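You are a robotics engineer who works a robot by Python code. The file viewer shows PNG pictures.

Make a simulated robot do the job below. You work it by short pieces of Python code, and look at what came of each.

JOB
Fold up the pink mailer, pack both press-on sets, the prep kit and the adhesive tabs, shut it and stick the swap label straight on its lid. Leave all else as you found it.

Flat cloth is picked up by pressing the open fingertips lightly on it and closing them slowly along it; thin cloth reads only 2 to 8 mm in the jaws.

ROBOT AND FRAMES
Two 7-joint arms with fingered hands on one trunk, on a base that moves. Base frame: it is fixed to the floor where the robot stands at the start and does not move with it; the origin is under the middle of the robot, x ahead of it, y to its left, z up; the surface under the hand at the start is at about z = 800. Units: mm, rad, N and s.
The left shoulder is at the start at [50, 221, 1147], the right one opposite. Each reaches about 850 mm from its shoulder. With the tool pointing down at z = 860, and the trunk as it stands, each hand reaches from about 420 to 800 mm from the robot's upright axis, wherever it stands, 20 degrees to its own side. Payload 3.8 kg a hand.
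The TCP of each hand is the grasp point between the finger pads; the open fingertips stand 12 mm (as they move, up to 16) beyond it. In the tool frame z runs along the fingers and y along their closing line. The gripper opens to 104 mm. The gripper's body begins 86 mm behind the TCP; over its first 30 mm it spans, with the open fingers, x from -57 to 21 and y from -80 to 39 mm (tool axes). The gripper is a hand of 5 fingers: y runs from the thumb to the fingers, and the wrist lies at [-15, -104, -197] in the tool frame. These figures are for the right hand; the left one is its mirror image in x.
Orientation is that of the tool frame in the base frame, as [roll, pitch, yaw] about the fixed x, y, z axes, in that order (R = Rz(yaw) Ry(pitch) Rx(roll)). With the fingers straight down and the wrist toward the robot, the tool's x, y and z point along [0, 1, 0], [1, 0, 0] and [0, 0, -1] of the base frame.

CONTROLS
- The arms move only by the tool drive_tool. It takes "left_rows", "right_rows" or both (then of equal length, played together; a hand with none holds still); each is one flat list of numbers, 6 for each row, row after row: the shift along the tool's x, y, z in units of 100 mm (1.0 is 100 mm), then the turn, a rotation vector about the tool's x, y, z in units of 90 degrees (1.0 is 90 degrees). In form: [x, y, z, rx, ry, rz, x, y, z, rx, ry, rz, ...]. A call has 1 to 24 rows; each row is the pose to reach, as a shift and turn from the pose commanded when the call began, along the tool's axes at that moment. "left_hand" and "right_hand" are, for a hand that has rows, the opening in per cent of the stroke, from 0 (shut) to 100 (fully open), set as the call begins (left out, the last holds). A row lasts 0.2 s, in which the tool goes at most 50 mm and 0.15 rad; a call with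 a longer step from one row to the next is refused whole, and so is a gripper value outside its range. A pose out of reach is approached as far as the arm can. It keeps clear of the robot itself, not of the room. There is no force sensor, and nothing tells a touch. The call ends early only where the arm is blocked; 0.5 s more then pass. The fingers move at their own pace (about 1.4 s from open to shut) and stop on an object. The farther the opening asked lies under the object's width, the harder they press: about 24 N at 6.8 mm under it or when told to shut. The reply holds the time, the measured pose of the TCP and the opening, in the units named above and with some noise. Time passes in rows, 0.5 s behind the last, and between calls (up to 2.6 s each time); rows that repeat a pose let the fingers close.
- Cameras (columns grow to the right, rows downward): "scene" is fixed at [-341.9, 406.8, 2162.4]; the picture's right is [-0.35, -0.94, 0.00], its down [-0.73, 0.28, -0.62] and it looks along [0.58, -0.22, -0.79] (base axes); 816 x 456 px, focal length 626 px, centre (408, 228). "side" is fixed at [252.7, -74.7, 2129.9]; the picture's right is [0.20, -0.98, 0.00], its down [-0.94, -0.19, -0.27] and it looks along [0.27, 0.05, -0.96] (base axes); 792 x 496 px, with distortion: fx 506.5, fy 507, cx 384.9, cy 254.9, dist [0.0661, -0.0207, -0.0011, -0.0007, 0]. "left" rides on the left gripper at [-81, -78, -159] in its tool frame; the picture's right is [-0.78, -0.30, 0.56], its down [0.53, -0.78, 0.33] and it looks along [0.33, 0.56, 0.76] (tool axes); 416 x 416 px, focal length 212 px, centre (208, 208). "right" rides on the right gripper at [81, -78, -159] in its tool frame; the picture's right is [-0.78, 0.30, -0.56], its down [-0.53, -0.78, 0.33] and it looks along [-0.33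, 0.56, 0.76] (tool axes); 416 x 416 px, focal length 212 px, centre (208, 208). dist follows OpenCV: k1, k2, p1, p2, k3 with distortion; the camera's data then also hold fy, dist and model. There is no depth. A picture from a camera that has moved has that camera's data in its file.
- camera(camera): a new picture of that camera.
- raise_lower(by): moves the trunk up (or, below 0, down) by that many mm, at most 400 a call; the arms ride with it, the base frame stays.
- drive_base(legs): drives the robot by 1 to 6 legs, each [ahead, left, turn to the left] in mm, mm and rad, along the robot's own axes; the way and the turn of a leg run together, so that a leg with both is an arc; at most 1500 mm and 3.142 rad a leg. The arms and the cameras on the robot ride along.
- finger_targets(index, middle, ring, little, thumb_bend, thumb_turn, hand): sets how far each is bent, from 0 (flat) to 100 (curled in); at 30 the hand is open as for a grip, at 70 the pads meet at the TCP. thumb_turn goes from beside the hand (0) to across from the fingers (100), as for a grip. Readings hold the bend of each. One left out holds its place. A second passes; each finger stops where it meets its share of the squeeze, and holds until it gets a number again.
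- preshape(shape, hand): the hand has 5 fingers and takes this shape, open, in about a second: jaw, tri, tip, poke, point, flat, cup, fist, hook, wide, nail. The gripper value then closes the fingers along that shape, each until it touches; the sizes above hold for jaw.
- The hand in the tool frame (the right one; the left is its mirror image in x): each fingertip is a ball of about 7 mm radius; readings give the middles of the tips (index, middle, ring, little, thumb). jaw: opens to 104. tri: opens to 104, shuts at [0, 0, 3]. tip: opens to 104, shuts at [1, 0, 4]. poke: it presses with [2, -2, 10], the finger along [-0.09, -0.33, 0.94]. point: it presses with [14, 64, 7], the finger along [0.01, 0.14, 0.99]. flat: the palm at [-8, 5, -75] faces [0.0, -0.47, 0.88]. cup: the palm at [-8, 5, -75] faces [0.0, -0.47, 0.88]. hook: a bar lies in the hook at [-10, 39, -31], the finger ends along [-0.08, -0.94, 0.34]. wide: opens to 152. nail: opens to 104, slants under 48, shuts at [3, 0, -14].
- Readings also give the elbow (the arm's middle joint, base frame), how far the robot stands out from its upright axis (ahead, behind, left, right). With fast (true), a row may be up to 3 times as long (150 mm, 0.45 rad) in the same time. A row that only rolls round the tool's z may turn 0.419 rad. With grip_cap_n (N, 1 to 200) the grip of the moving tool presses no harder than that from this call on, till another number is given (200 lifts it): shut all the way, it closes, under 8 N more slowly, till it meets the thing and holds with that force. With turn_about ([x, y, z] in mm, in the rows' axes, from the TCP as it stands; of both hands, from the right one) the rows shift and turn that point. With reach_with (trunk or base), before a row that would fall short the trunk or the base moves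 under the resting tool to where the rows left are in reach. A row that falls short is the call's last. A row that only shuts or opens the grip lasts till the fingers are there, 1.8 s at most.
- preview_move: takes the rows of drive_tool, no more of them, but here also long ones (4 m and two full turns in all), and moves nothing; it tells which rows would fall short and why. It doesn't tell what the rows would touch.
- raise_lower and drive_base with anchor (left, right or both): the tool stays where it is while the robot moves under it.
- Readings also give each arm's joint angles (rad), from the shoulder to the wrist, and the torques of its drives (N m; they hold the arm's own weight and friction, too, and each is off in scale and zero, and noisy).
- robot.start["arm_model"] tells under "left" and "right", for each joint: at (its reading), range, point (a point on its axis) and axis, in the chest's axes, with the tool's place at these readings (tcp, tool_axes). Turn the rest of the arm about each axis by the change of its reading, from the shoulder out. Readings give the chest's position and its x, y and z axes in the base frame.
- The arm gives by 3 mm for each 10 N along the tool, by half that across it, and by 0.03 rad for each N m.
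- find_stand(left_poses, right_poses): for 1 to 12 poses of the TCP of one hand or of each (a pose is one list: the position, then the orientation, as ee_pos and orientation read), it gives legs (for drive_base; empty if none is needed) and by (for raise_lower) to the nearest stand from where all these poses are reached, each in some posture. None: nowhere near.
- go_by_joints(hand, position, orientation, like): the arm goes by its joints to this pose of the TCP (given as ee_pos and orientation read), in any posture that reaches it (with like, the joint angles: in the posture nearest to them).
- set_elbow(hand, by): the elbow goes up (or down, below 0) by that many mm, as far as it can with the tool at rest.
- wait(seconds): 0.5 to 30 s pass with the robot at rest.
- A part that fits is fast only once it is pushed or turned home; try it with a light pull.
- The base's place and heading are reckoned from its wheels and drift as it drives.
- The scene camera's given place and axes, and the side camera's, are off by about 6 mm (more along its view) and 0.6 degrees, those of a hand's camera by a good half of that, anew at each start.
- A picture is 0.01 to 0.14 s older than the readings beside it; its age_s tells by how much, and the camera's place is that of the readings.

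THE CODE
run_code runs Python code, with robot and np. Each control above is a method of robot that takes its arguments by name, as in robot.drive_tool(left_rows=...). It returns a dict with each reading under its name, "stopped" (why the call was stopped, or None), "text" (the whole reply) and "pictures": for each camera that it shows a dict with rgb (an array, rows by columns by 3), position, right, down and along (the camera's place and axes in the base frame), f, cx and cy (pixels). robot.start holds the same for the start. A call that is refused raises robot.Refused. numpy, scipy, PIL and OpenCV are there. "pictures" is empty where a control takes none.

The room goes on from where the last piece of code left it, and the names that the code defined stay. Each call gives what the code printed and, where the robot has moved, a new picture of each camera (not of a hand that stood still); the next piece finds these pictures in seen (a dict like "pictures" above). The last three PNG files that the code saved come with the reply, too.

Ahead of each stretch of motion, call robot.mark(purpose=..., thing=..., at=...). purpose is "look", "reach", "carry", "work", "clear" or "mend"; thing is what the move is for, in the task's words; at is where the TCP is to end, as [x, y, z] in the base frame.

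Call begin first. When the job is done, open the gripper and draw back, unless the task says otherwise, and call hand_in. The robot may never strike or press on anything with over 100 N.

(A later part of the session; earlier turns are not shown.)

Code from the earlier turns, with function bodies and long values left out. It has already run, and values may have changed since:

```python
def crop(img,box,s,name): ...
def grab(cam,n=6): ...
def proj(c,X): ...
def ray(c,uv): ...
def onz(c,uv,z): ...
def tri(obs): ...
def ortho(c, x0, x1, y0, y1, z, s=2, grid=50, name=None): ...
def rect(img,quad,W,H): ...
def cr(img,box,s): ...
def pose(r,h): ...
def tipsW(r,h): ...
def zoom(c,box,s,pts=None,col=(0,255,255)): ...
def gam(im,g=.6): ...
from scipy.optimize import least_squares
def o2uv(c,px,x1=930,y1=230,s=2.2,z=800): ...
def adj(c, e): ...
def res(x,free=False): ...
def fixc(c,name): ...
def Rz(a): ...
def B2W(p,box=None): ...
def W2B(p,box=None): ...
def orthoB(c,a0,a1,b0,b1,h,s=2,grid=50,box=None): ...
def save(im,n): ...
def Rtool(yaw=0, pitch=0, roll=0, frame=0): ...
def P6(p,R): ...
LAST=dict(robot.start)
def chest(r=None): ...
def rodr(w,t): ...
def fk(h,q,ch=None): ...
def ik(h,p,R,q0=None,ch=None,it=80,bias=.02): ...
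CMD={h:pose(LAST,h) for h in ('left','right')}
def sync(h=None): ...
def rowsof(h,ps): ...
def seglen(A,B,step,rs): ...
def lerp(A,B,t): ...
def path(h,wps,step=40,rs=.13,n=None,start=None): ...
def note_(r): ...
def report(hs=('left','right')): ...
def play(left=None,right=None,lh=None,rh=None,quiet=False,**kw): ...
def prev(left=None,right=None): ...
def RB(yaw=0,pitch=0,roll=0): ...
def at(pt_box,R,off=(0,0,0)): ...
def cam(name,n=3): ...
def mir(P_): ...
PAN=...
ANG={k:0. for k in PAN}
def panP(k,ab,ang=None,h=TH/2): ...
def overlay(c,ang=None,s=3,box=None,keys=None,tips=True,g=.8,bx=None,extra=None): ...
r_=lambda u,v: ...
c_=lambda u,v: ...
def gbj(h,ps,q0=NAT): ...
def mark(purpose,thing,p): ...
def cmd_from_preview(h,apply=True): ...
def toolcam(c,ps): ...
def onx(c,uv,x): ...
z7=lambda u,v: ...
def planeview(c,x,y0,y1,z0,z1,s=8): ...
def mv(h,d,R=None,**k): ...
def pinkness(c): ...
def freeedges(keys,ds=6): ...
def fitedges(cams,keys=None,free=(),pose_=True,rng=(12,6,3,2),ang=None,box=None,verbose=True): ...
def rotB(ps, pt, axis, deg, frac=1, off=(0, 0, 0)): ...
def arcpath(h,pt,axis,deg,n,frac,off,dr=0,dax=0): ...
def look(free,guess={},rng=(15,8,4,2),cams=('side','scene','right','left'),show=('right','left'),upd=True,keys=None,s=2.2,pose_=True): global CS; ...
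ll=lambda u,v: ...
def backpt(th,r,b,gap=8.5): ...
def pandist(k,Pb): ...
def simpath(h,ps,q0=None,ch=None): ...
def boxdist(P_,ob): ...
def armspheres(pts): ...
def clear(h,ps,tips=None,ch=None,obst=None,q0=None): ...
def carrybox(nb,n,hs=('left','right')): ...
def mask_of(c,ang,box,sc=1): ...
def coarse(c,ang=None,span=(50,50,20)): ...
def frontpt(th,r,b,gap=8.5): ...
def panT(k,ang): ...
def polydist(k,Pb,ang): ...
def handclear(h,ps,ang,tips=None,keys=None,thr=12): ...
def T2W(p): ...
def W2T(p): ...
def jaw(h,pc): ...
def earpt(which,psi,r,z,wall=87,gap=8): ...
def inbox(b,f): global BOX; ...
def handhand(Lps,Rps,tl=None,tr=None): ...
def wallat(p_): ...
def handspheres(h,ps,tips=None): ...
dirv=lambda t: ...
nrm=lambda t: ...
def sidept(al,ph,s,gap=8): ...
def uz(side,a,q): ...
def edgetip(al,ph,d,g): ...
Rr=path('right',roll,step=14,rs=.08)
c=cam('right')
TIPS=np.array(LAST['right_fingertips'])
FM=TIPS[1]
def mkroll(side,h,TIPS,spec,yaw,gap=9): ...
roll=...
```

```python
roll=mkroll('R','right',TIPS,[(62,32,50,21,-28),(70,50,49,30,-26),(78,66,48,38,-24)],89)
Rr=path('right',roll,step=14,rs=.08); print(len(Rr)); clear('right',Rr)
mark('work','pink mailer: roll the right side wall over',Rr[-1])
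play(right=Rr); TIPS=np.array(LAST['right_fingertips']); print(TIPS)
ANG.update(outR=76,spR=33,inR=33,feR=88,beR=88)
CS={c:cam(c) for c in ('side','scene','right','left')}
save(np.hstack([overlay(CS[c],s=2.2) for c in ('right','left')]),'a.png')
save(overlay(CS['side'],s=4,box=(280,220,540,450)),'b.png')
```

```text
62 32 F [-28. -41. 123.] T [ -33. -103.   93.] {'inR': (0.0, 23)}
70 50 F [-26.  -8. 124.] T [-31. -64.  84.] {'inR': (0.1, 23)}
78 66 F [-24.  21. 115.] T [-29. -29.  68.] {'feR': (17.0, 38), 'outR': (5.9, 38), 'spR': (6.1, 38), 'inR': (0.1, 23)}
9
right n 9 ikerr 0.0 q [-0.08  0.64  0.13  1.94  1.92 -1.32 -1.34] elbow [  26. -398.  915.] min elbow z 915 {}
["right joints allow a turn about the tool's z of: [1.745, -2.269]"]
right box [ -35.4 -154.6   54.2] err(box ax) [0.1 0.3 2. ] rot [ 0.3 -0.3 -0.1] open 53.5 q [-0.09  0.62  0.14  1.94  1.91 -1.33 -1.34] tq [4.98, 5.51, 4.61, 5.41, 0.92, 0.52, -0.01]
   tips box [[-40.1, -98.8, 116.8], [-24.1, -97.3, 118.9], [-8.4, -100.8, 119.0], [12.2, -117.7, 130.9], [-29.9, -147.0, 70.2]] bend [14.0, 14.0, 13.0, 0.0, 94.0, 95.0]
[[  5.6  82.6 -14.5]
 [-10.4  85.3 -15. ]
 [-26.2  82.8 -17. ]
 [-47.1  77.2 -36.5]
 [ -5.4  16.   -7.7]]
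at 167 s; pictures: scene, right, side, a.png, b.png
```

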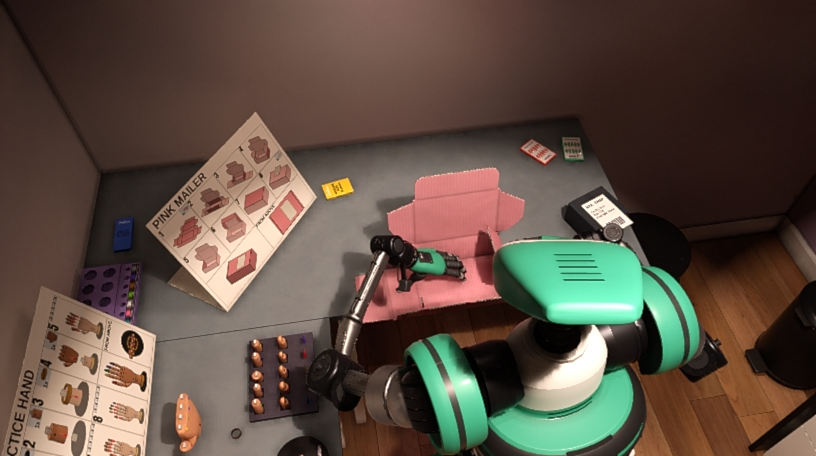

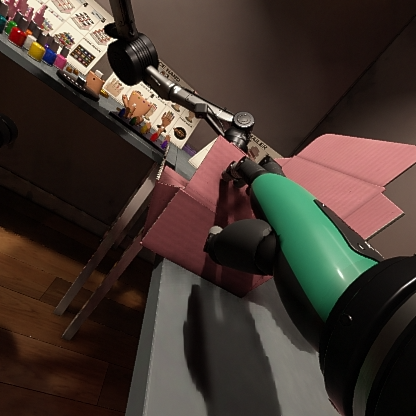

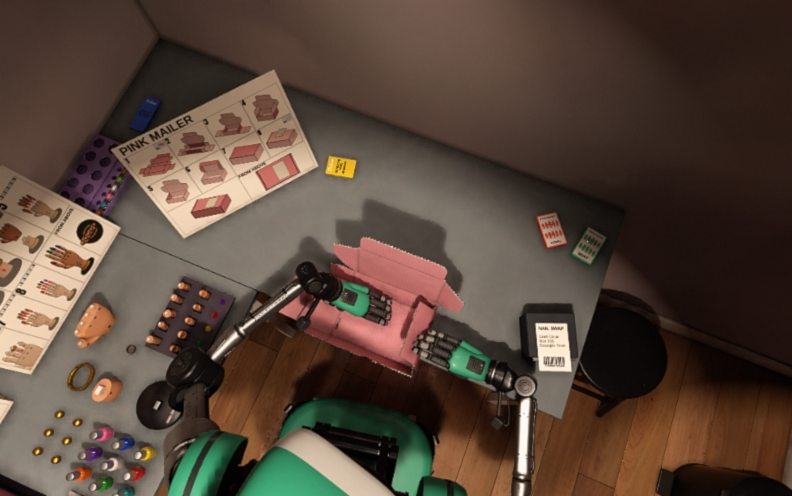

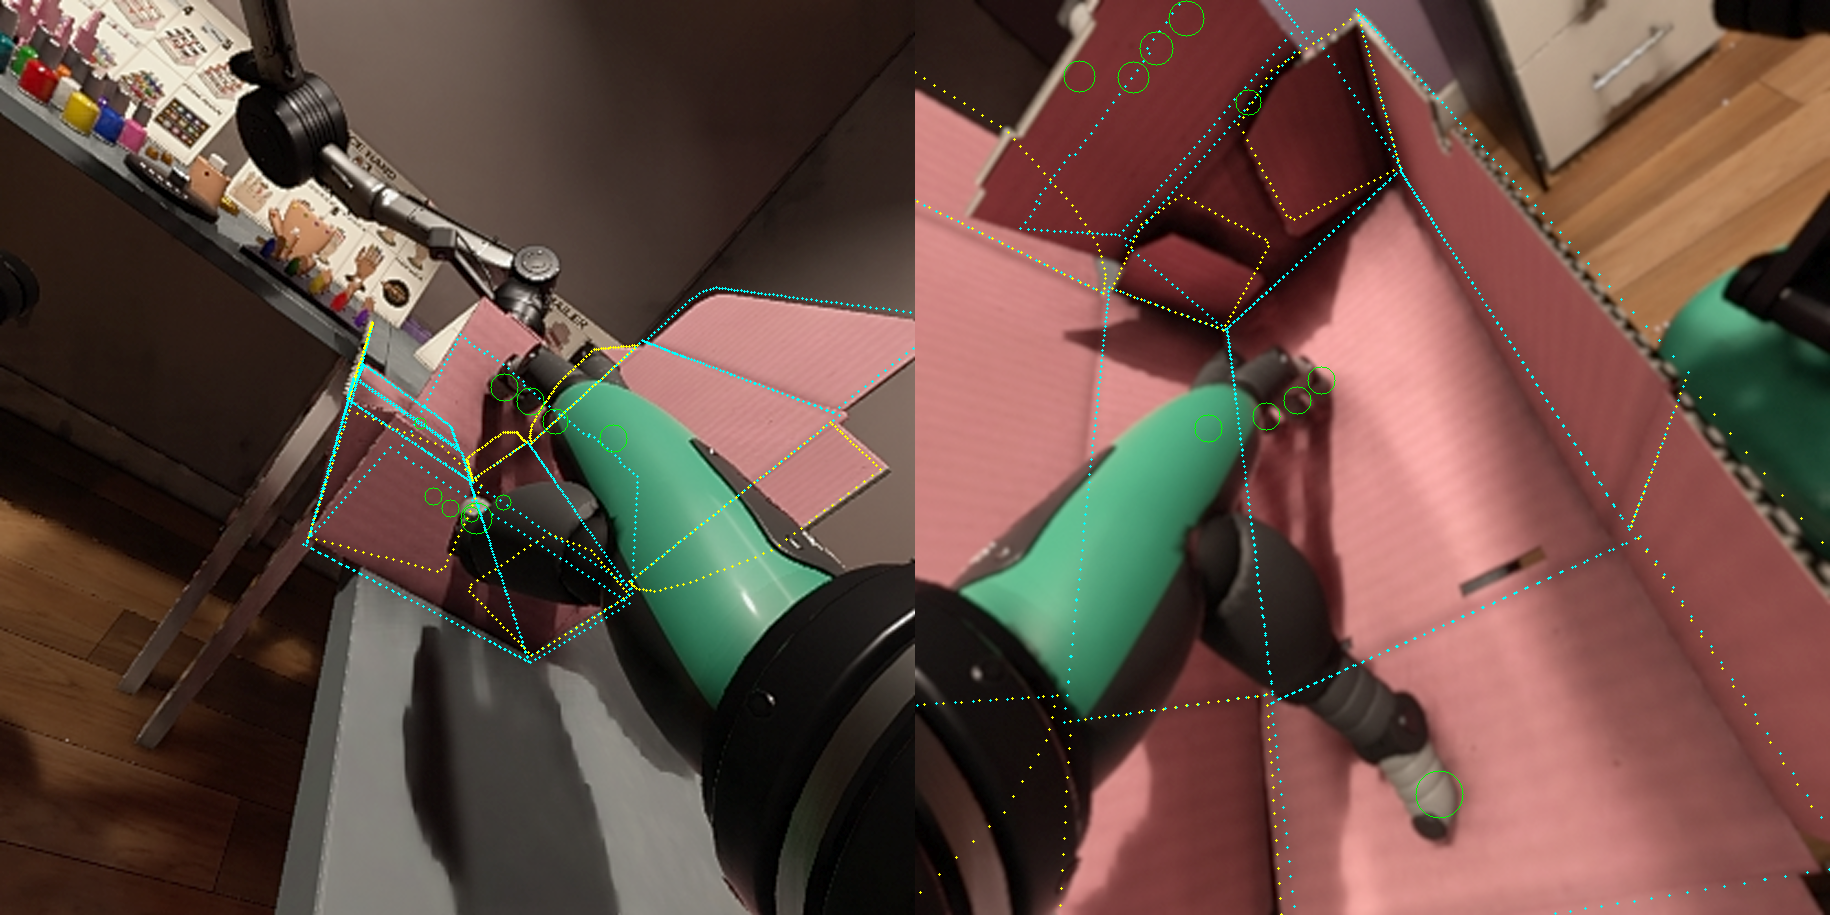

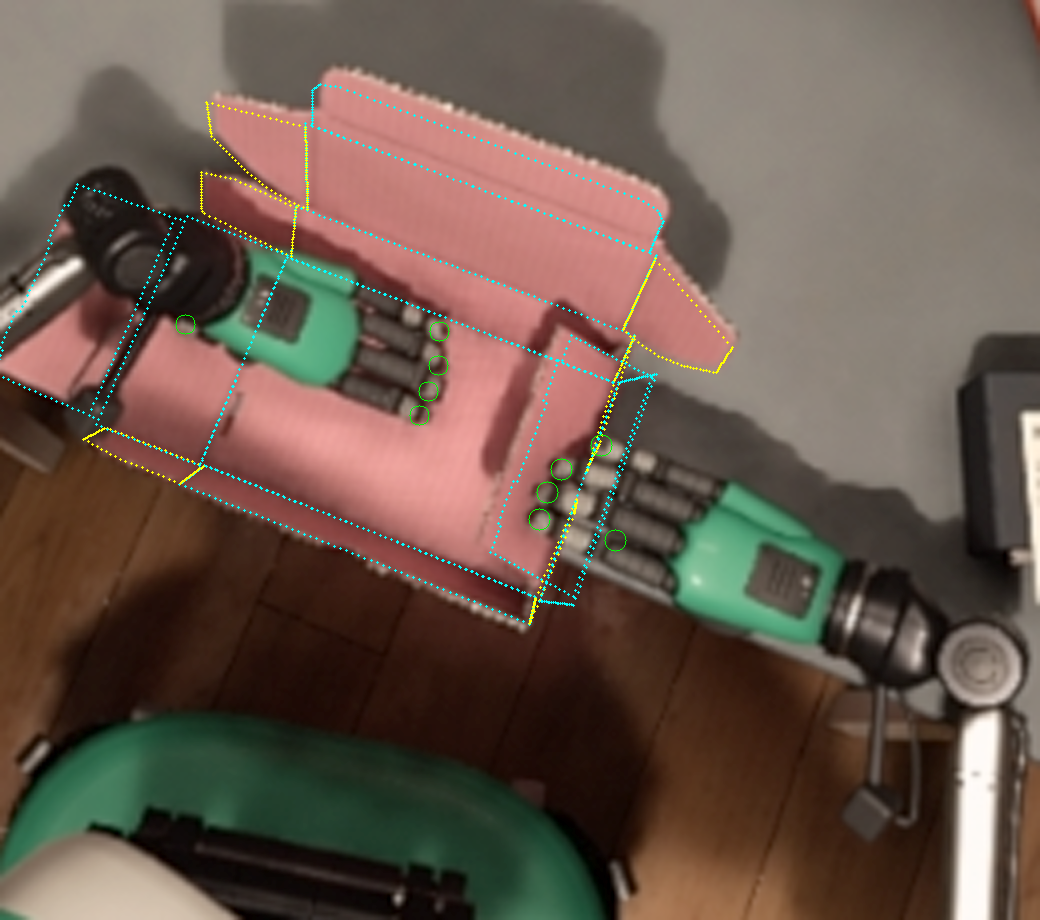

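```python
nb,na=fitedges(list(CS.values()),free=['back','lid','flR','outR','inR'],ang={**ANG,'outR':93,'spR':18,'inR':18,'back':70},rng=(10,6,3,2),pose_=False)
ANG.update(na)
ANG.update(feR=100,beR=105)
save(np.hstack([overlay(CS['right'],s=5,box=(120,110,320,320),g=.6),overlay(CS['left'],s=5,box=(20,0,240,210),g=.6)]),'a.png')
save(np.hstack([overlay(CS['side'],s=7,box=(380,280,480,390)),overlay(CS['scene'],s=7,box=(440,180,540,290))]),'b.png')
```

```text
fit [438.3 -27.9 798. ] -9.85 {'back': np.float64(75.9), 'lid': np.float64(4.7), 'flR': np.float64(19.6), 'outR': np.float64(97.8), 'inR': np.float64(8.4)} n [184, 157, 93, 43] med 0.37
at 167 s; pictures: b.png
```

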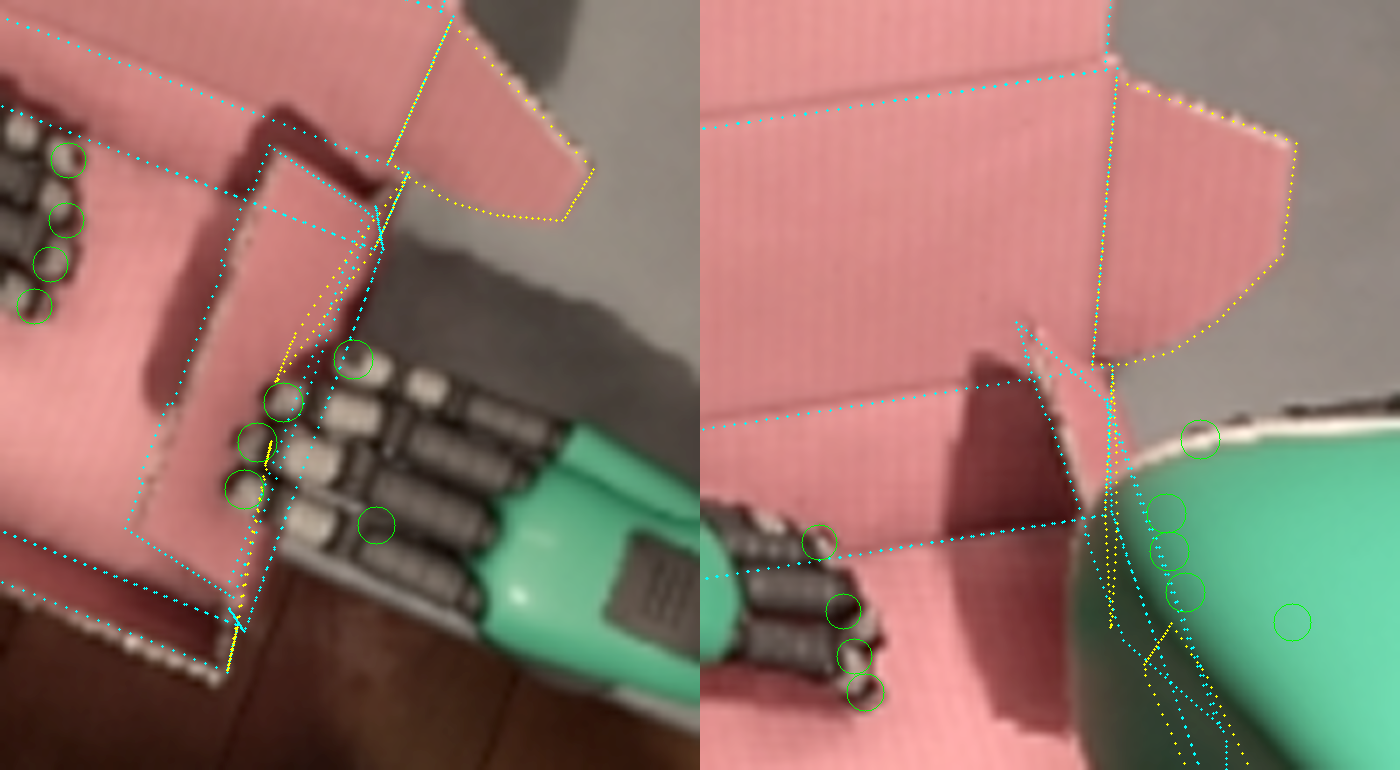

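```python
save(np.hstack([overlay(CS['right'],s=4.5,box=(120,110,320,320),g=.55,keys=['outR','spR','inR','front','feR']),overlay(CS['left'],s=4.5,box=(20,0,240,210),g=.55,keys=['outR','spR','inR','feR','beR','back','front'])]),'a.png')
save(np.hstack([gam(zoom(CS['right'],(120,110,320,320),4.5),.55),gam(zoom(CS['left'],(20,0,240,210),4.5),.55)]),'b.png')
```

```text
at 167 s; pictures: a.png, b.png
```

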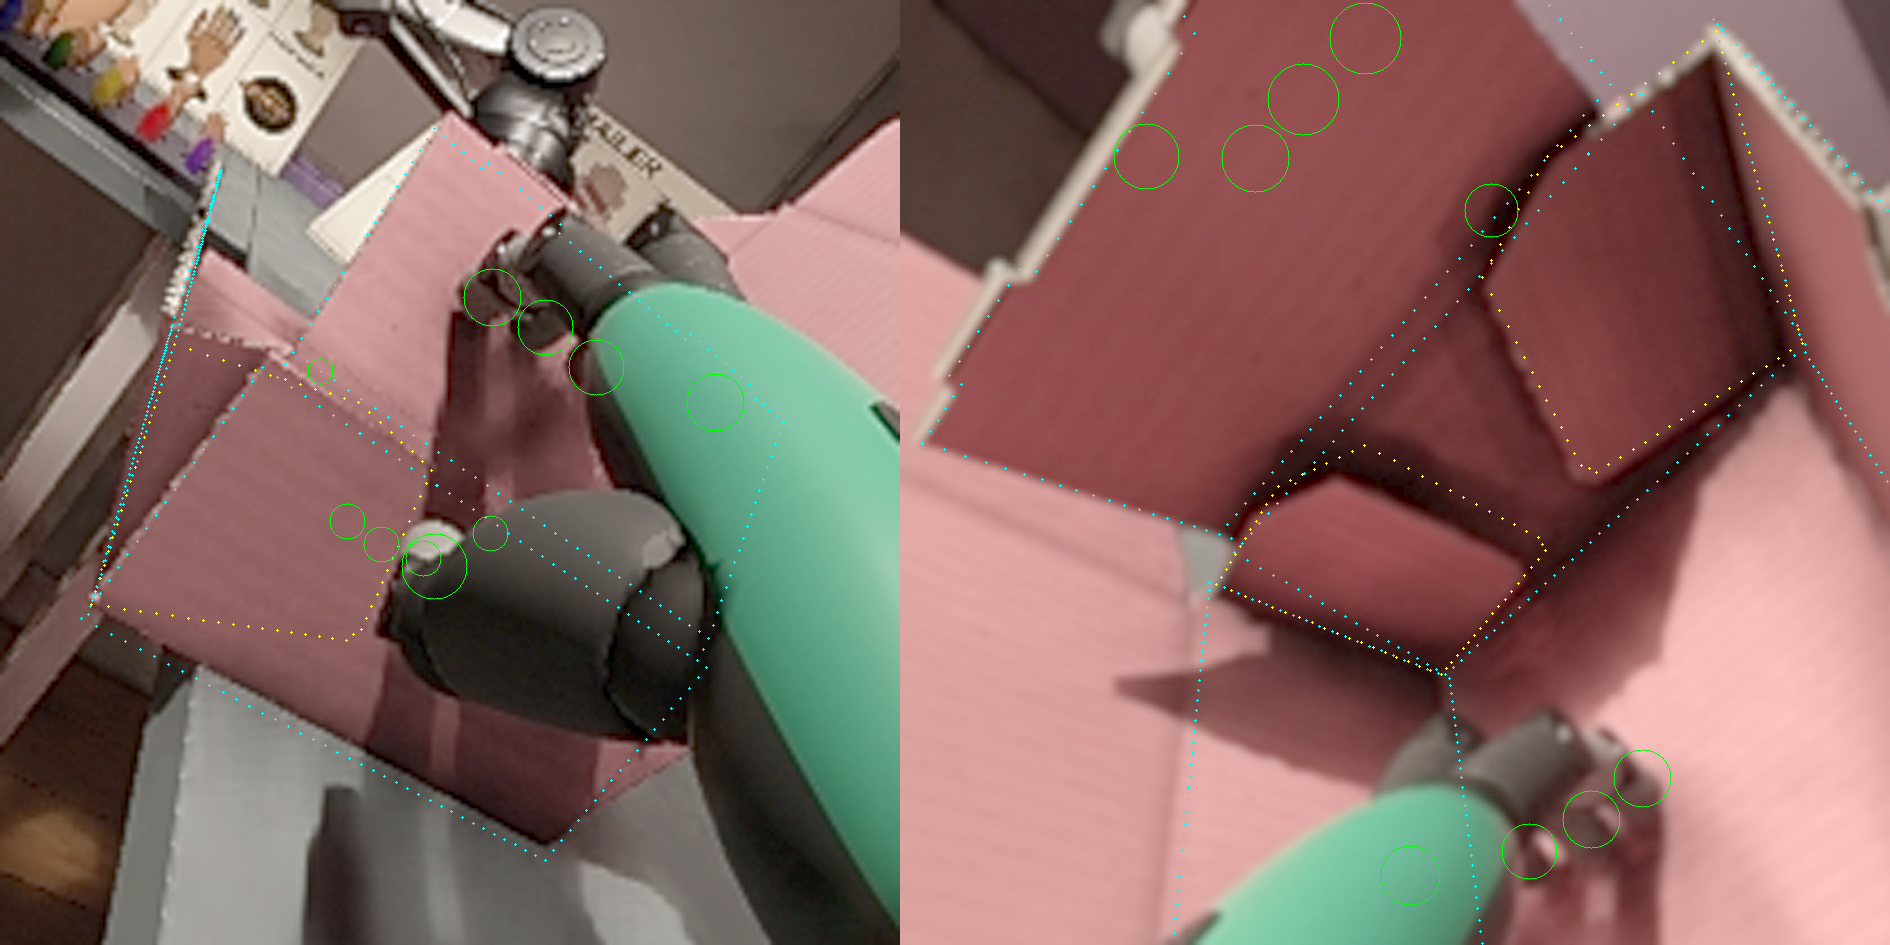

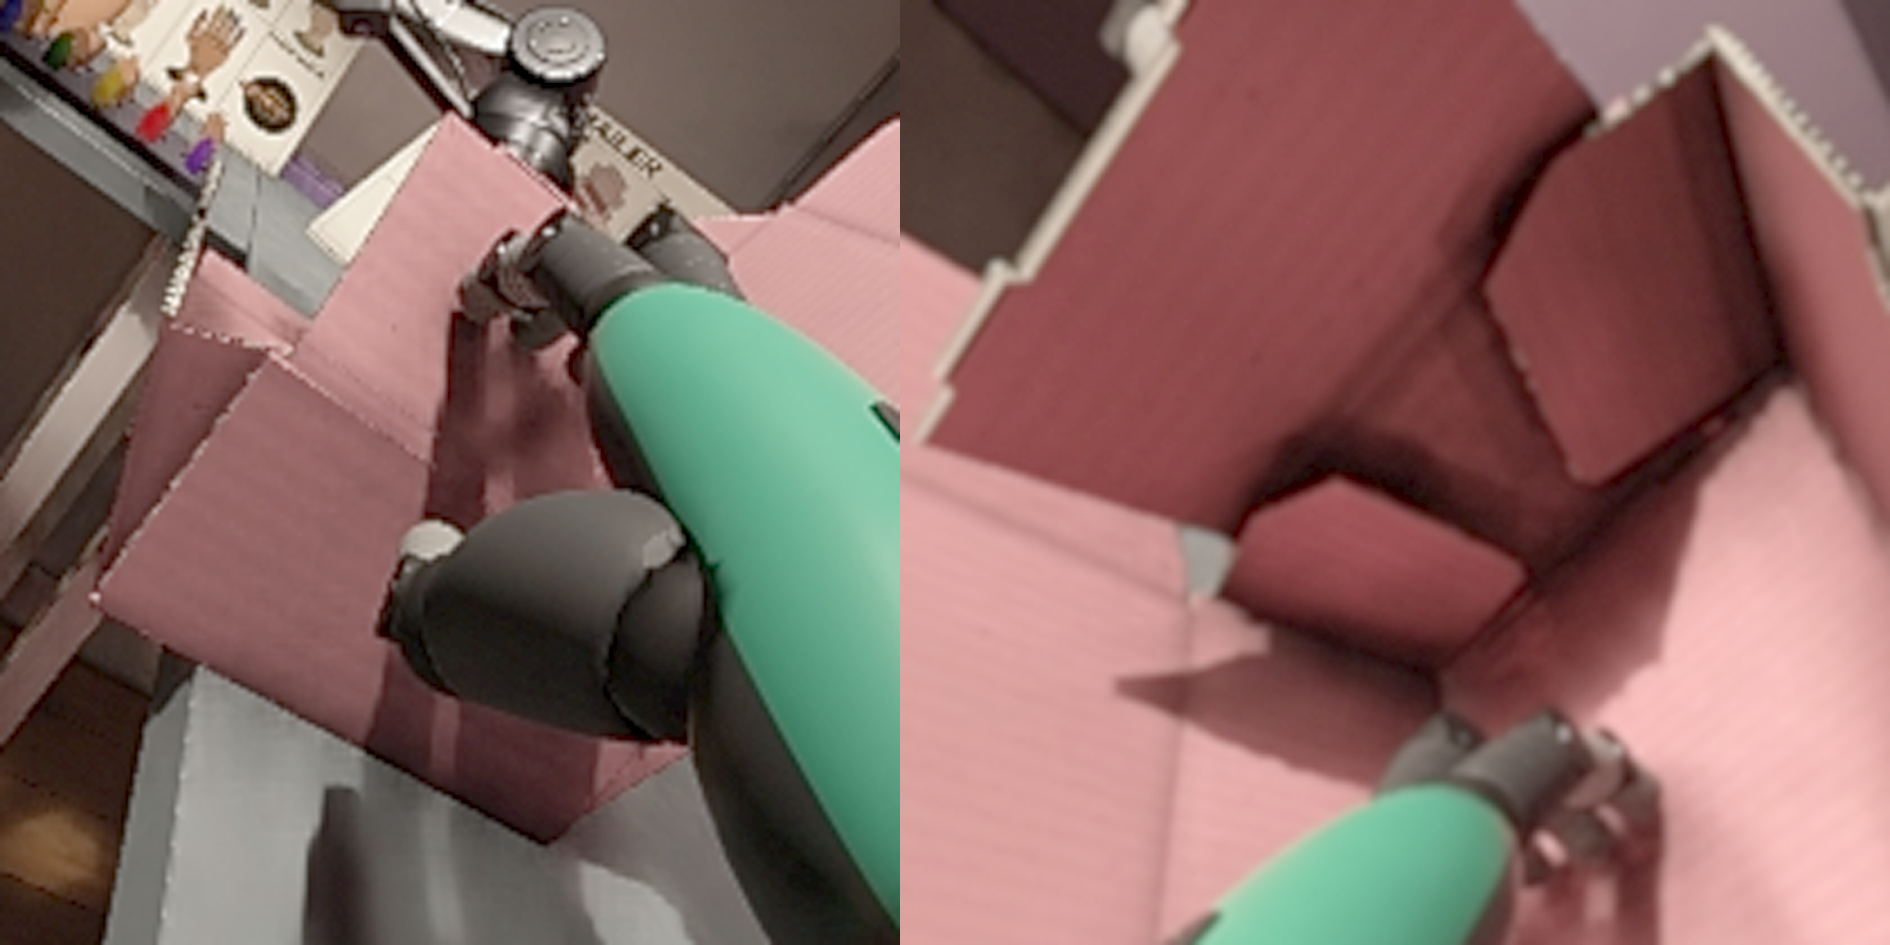

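```python
def fpose(side,a,F,pit,yaw): return at(uz(side,a,F),RB(yaw,pit),TIPS[1])
roll=[fpose('R',-24,(32,109),37,89),fpose('R',-23,(40,98),32,89),fpose('R',-22,(44,86),26,89)]
Rr=path('right',roll,step=9,rs=.06); print(len(Rr))
mark('work','pink mailer: roll the right inner wall over',Rr[-1])
play(right=Rr); TIPS=np.array(LAST['right_fingertips']); print(TIPS)
ANG.update(outR=92,spR=45,inR=45,feR=95,beR=100)
CS={c:cam(c) for c in ('side','scene','right','left')}
def closeups(kr=None,kl=None,br=(120,110,320,320),bl=(20,0,240,210)):
    save(np.hstack([overlay(CS['right'],s=4.5,box=br,g=.55,keys=kr or ['outR','spR','inR','front','feR']),overlay(CS['left'],s=4.5,box=bl,g=.55,keys=kl or ['outR','spR','inR','feR','beR','back','front'])]),'a.png')
closeups()
save(np.hstack([overlay(CS['side'],s=7,box=(380,280,480,390)),overlay(CS['scene'],s=7,box=(440,180,540,290))]),'b.png')
```

```text
5
["right joints allow a turn about the tool's z of: [2.618, -2.618]"]
right box [ -34.5 -145.4   38.7] err(box ax) [-0.9 -1.   3.6] rot [ 1.3 -0.8  0.2] open 54.9 q [-0.04  0.7   0.05  2.01  1.74 -1.27 -1.2 ] tq [2.99, 5.92, 3.72, 2.58, -0.74, 0.17, -0.13]
   tips box [[-39.9, -77.6, 93.5], [-23.7, -75.0, 95.0], [-7.5, -80.1, 93.7], [12.6, -94.5, 107.2], [-28.0, -134.2, 54.8]] bend [12.0, 12.0, 12.0, 0.0, 96.0, 95.0]
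[[  5.8  85.4 -17.4]
 [-10.4  88.6 -17.3]
 [-26.6  83.6 -18.2]
 [-47.1  77.2 -36.5]
 [ -6.5  17.5  -9. ]]
at 169 s; pictures: scene, right, side, a.png, b.png
```

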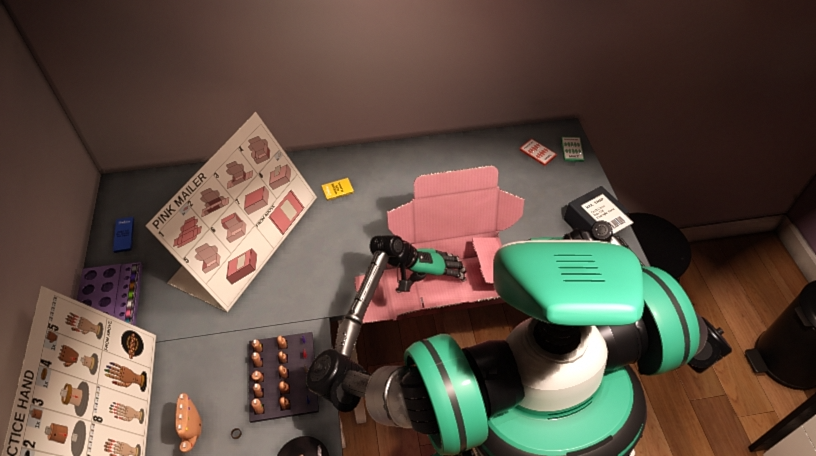

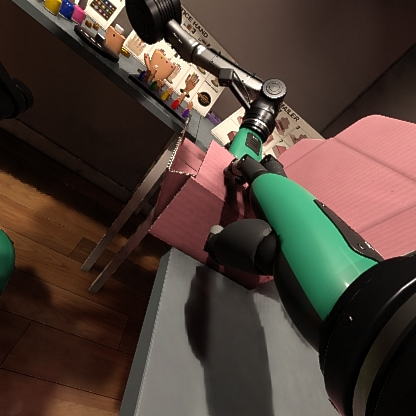

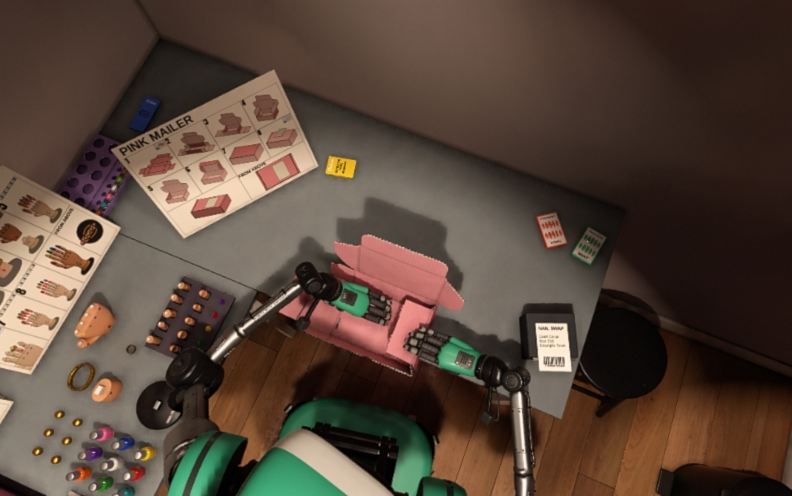

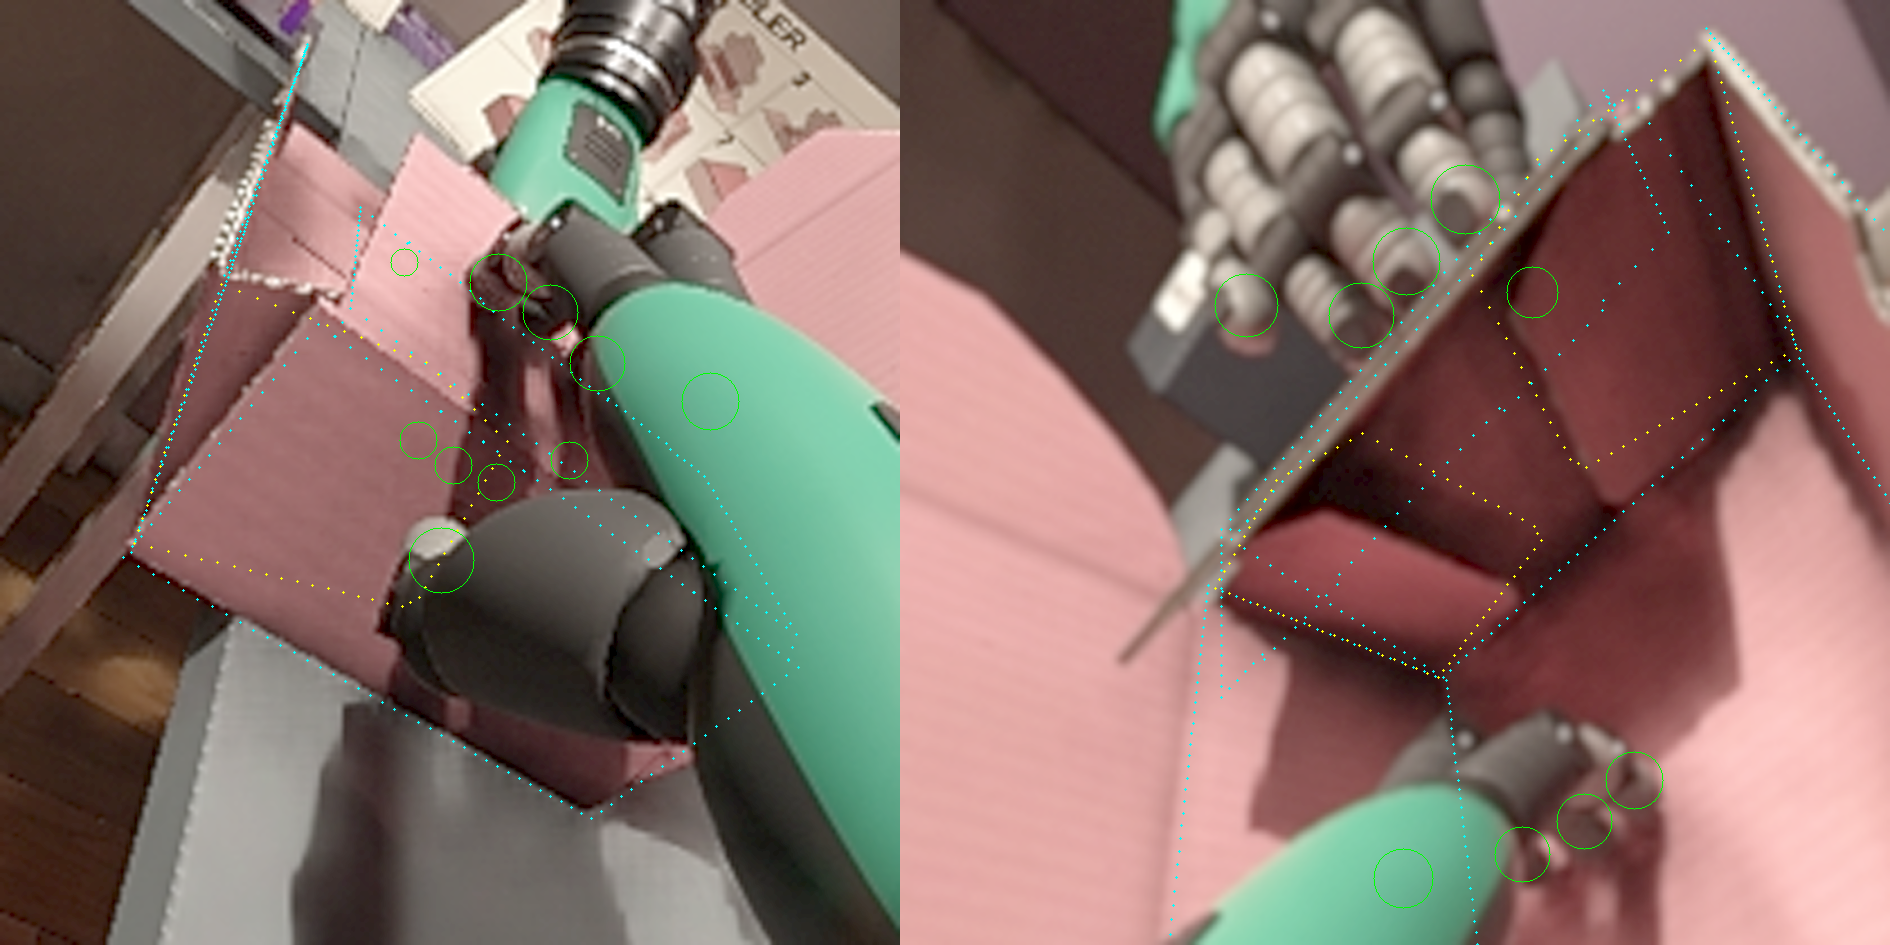

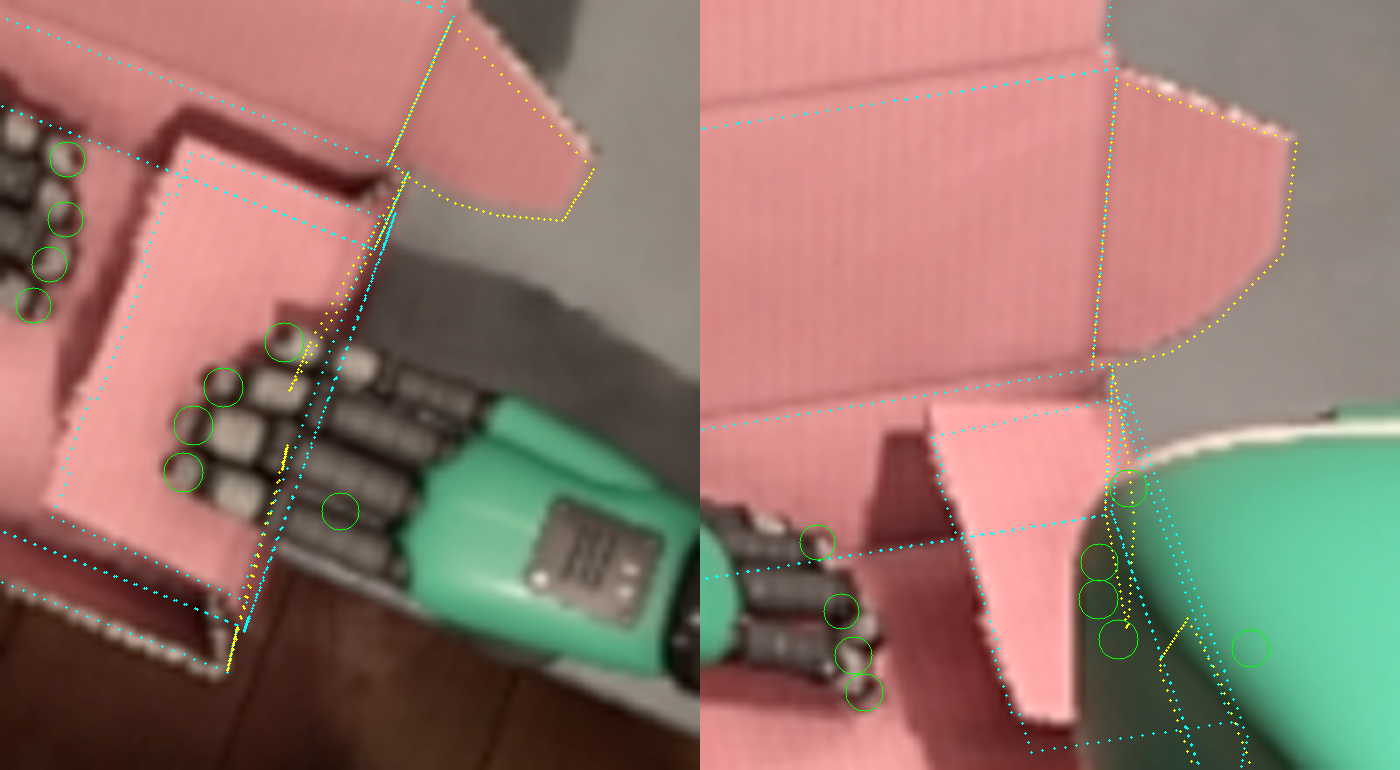

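```python
def fitpts(obs,free,ang=None,dbox=False):
    ang=dict(ang or ANG)
    def rs(x):
        a={**ang,**dict(zip(free,x))}; d=x[len(free):] if dbox else np.zeros(3)
        return np.concatenate([(proj(c,B2W(panP(k,[pt],a)[0]+d))-np.array(uv)) for c,k,pt,uv in obs]+[(x[:len(free)]-[ang[k] for k in free])*.01,d*.15])
    s=least_squares(rs,np.r_[[ang[k] for k in free],np.zeros(3*dbox)]); print(dict(zip(free,s.x.round(1))),s.x[len(free):].round(1),'res',s.fun[:2*len(obs)].round(1))
    return {**ang,**dict(zip(free,s.x))}
U=lambda x,y:((x-900)/4.5+20,y/4.5)
cL=CS['left']
na=fitpts([(cL,'feR',(-78,-184),U(1612,510)),(cL,'feR',(-130.5,-185),U(1512,325)),(cL,'beR',(130,-185),U(1328,507)),(cL,'beR',(78,-184),U(1520,600)),(cL,'front',(-147.5,-115.5),U(1707,35)),(cL,'base',(-74.2,-116),U(1787,372)),(cL,'base',(74.2,-116),U(1445,678)),(cL,'back',(146.8,-115.5),U(1222,597))],['front','back','feR','beR'],dbox=True)
for k in ('feR','beR'): print(k,(panP(k,PAN[k][3],na)+[0,118.5,0]).round(0).tolist())
save(np.hstack([gam(zoom(CS['right'],(120,110,320,320),4.5),.55),gam(zoom(CS['left'],(20,0,240,210),4.5),.55)]),'b.png')
```

```text
{'front': np.float64(72.9), 'back': np.float64(72.0), 'feR': np.float64(117.4), 'beR': np.float64(118.9)} [ 2.5 -4.1 -2.6] res [ 0.8 -0.3  0.  -2.1  1.2  1.4  0.8 -1.2 -1.4  2.3  1.3 -1.7  0.4  0.6
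 -3.   0.9]
feR [[-75.0, 3.0, 4.0], [-19.0, 34.0, 21.0], [-17.0, 35.0, 25.0], [-32.0, 35.0, 73.0], [-57.0, 23.0, 78.0], [-95.0, 3.0, 69.0]]
beR [[75.0, 3.0, 4.0], [20.0, 35.0, 21.0], [18.0, 37.0, 26.0], [34.0, 37.0, 73.0], [58.0, 24.0, 78.0], [96.0, 3.0, 68.0]]
at 169 s; pictures: b.png
```

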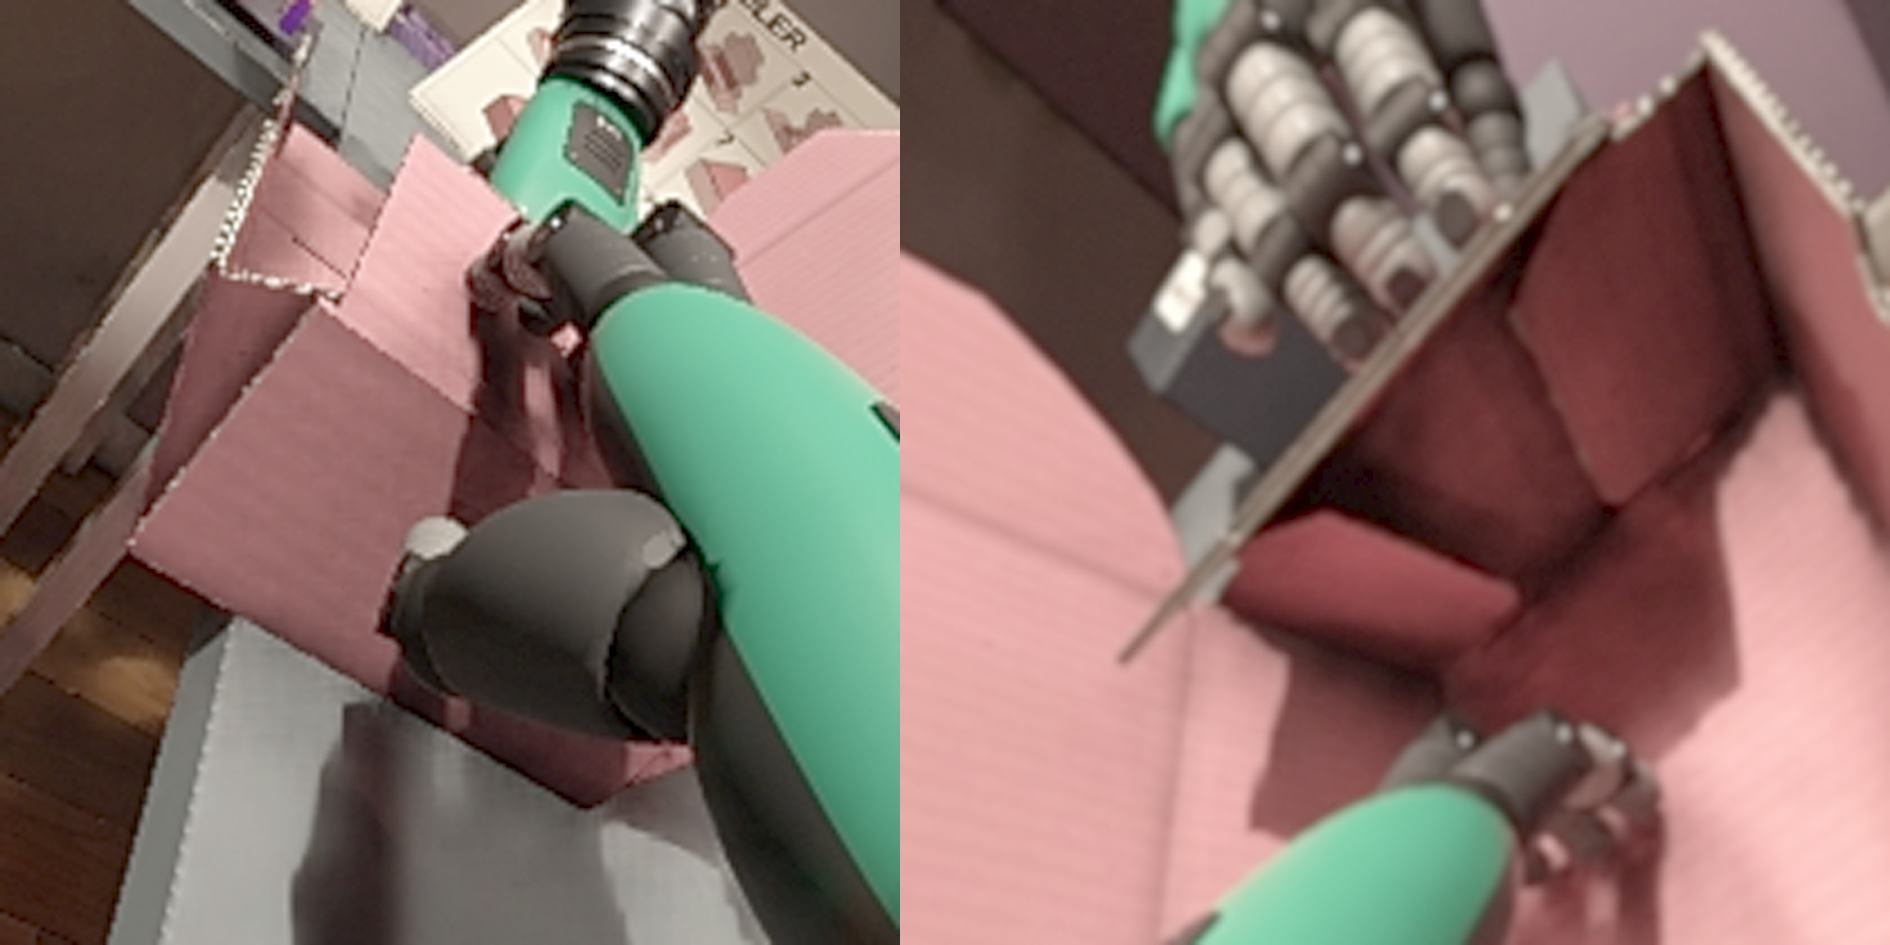

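```python
ANG.update(front=73,back=72)
Rr=mv('right',(0,-13,6),n=3)
mark('mend','pink mailer: draw the right outer wall back upright',Rr[-1])
play(right=Rr); TIPS=np.array(LAST['right_fingertips']); print(TIPS)
ANG.update(outR=88,spR=40,inR=40,feR=95,beR=95)
CS={c:cam(c) for c in ('side','scene','right','left')}
closeups()
save(np.hstack([overlay(CS['side'],s=7,box=(380,280,480,390)),overlay(CS['scene'],s=7,box=(440,180,540,290))]),'b.png')
```

```text
["right joints allow a turn about the tool's z of: [1.571, -2.443]"]
right box [ -32.2 -157.3   43.8] err(box ax) [1.5 0.1 2.7] rot [ 0.6 -0.4 -0.1] open 54.7 q [-0.05  0.72  0.08  2.01  1.75 -1.29 -1.2 ] tq [4.04, 7.52, 5.05, 3.6, -0.08, 0.03, -0.08]
   tips box [[-37.5, -89.6, 94.8], [-19.7, -86.2, 97.7], [-2.6, -91.3, 96.4], [15.6, -105.6, 111.3], [-26.1, -146.8, 58.0]] bend [13.0, 13.0, 13.0, 0.0, 94.0, 95.0]
[[  6.4  83.3 -15.3]
 [-11.4  87.9 -16.1]
 [-28.5  83.  -17. ]
 [-47.1  77.2 -36.5]
 [ -5.9  15.9  -7.9]]
at 170 s; pictures: scene, right, side, a.png, b.png
```

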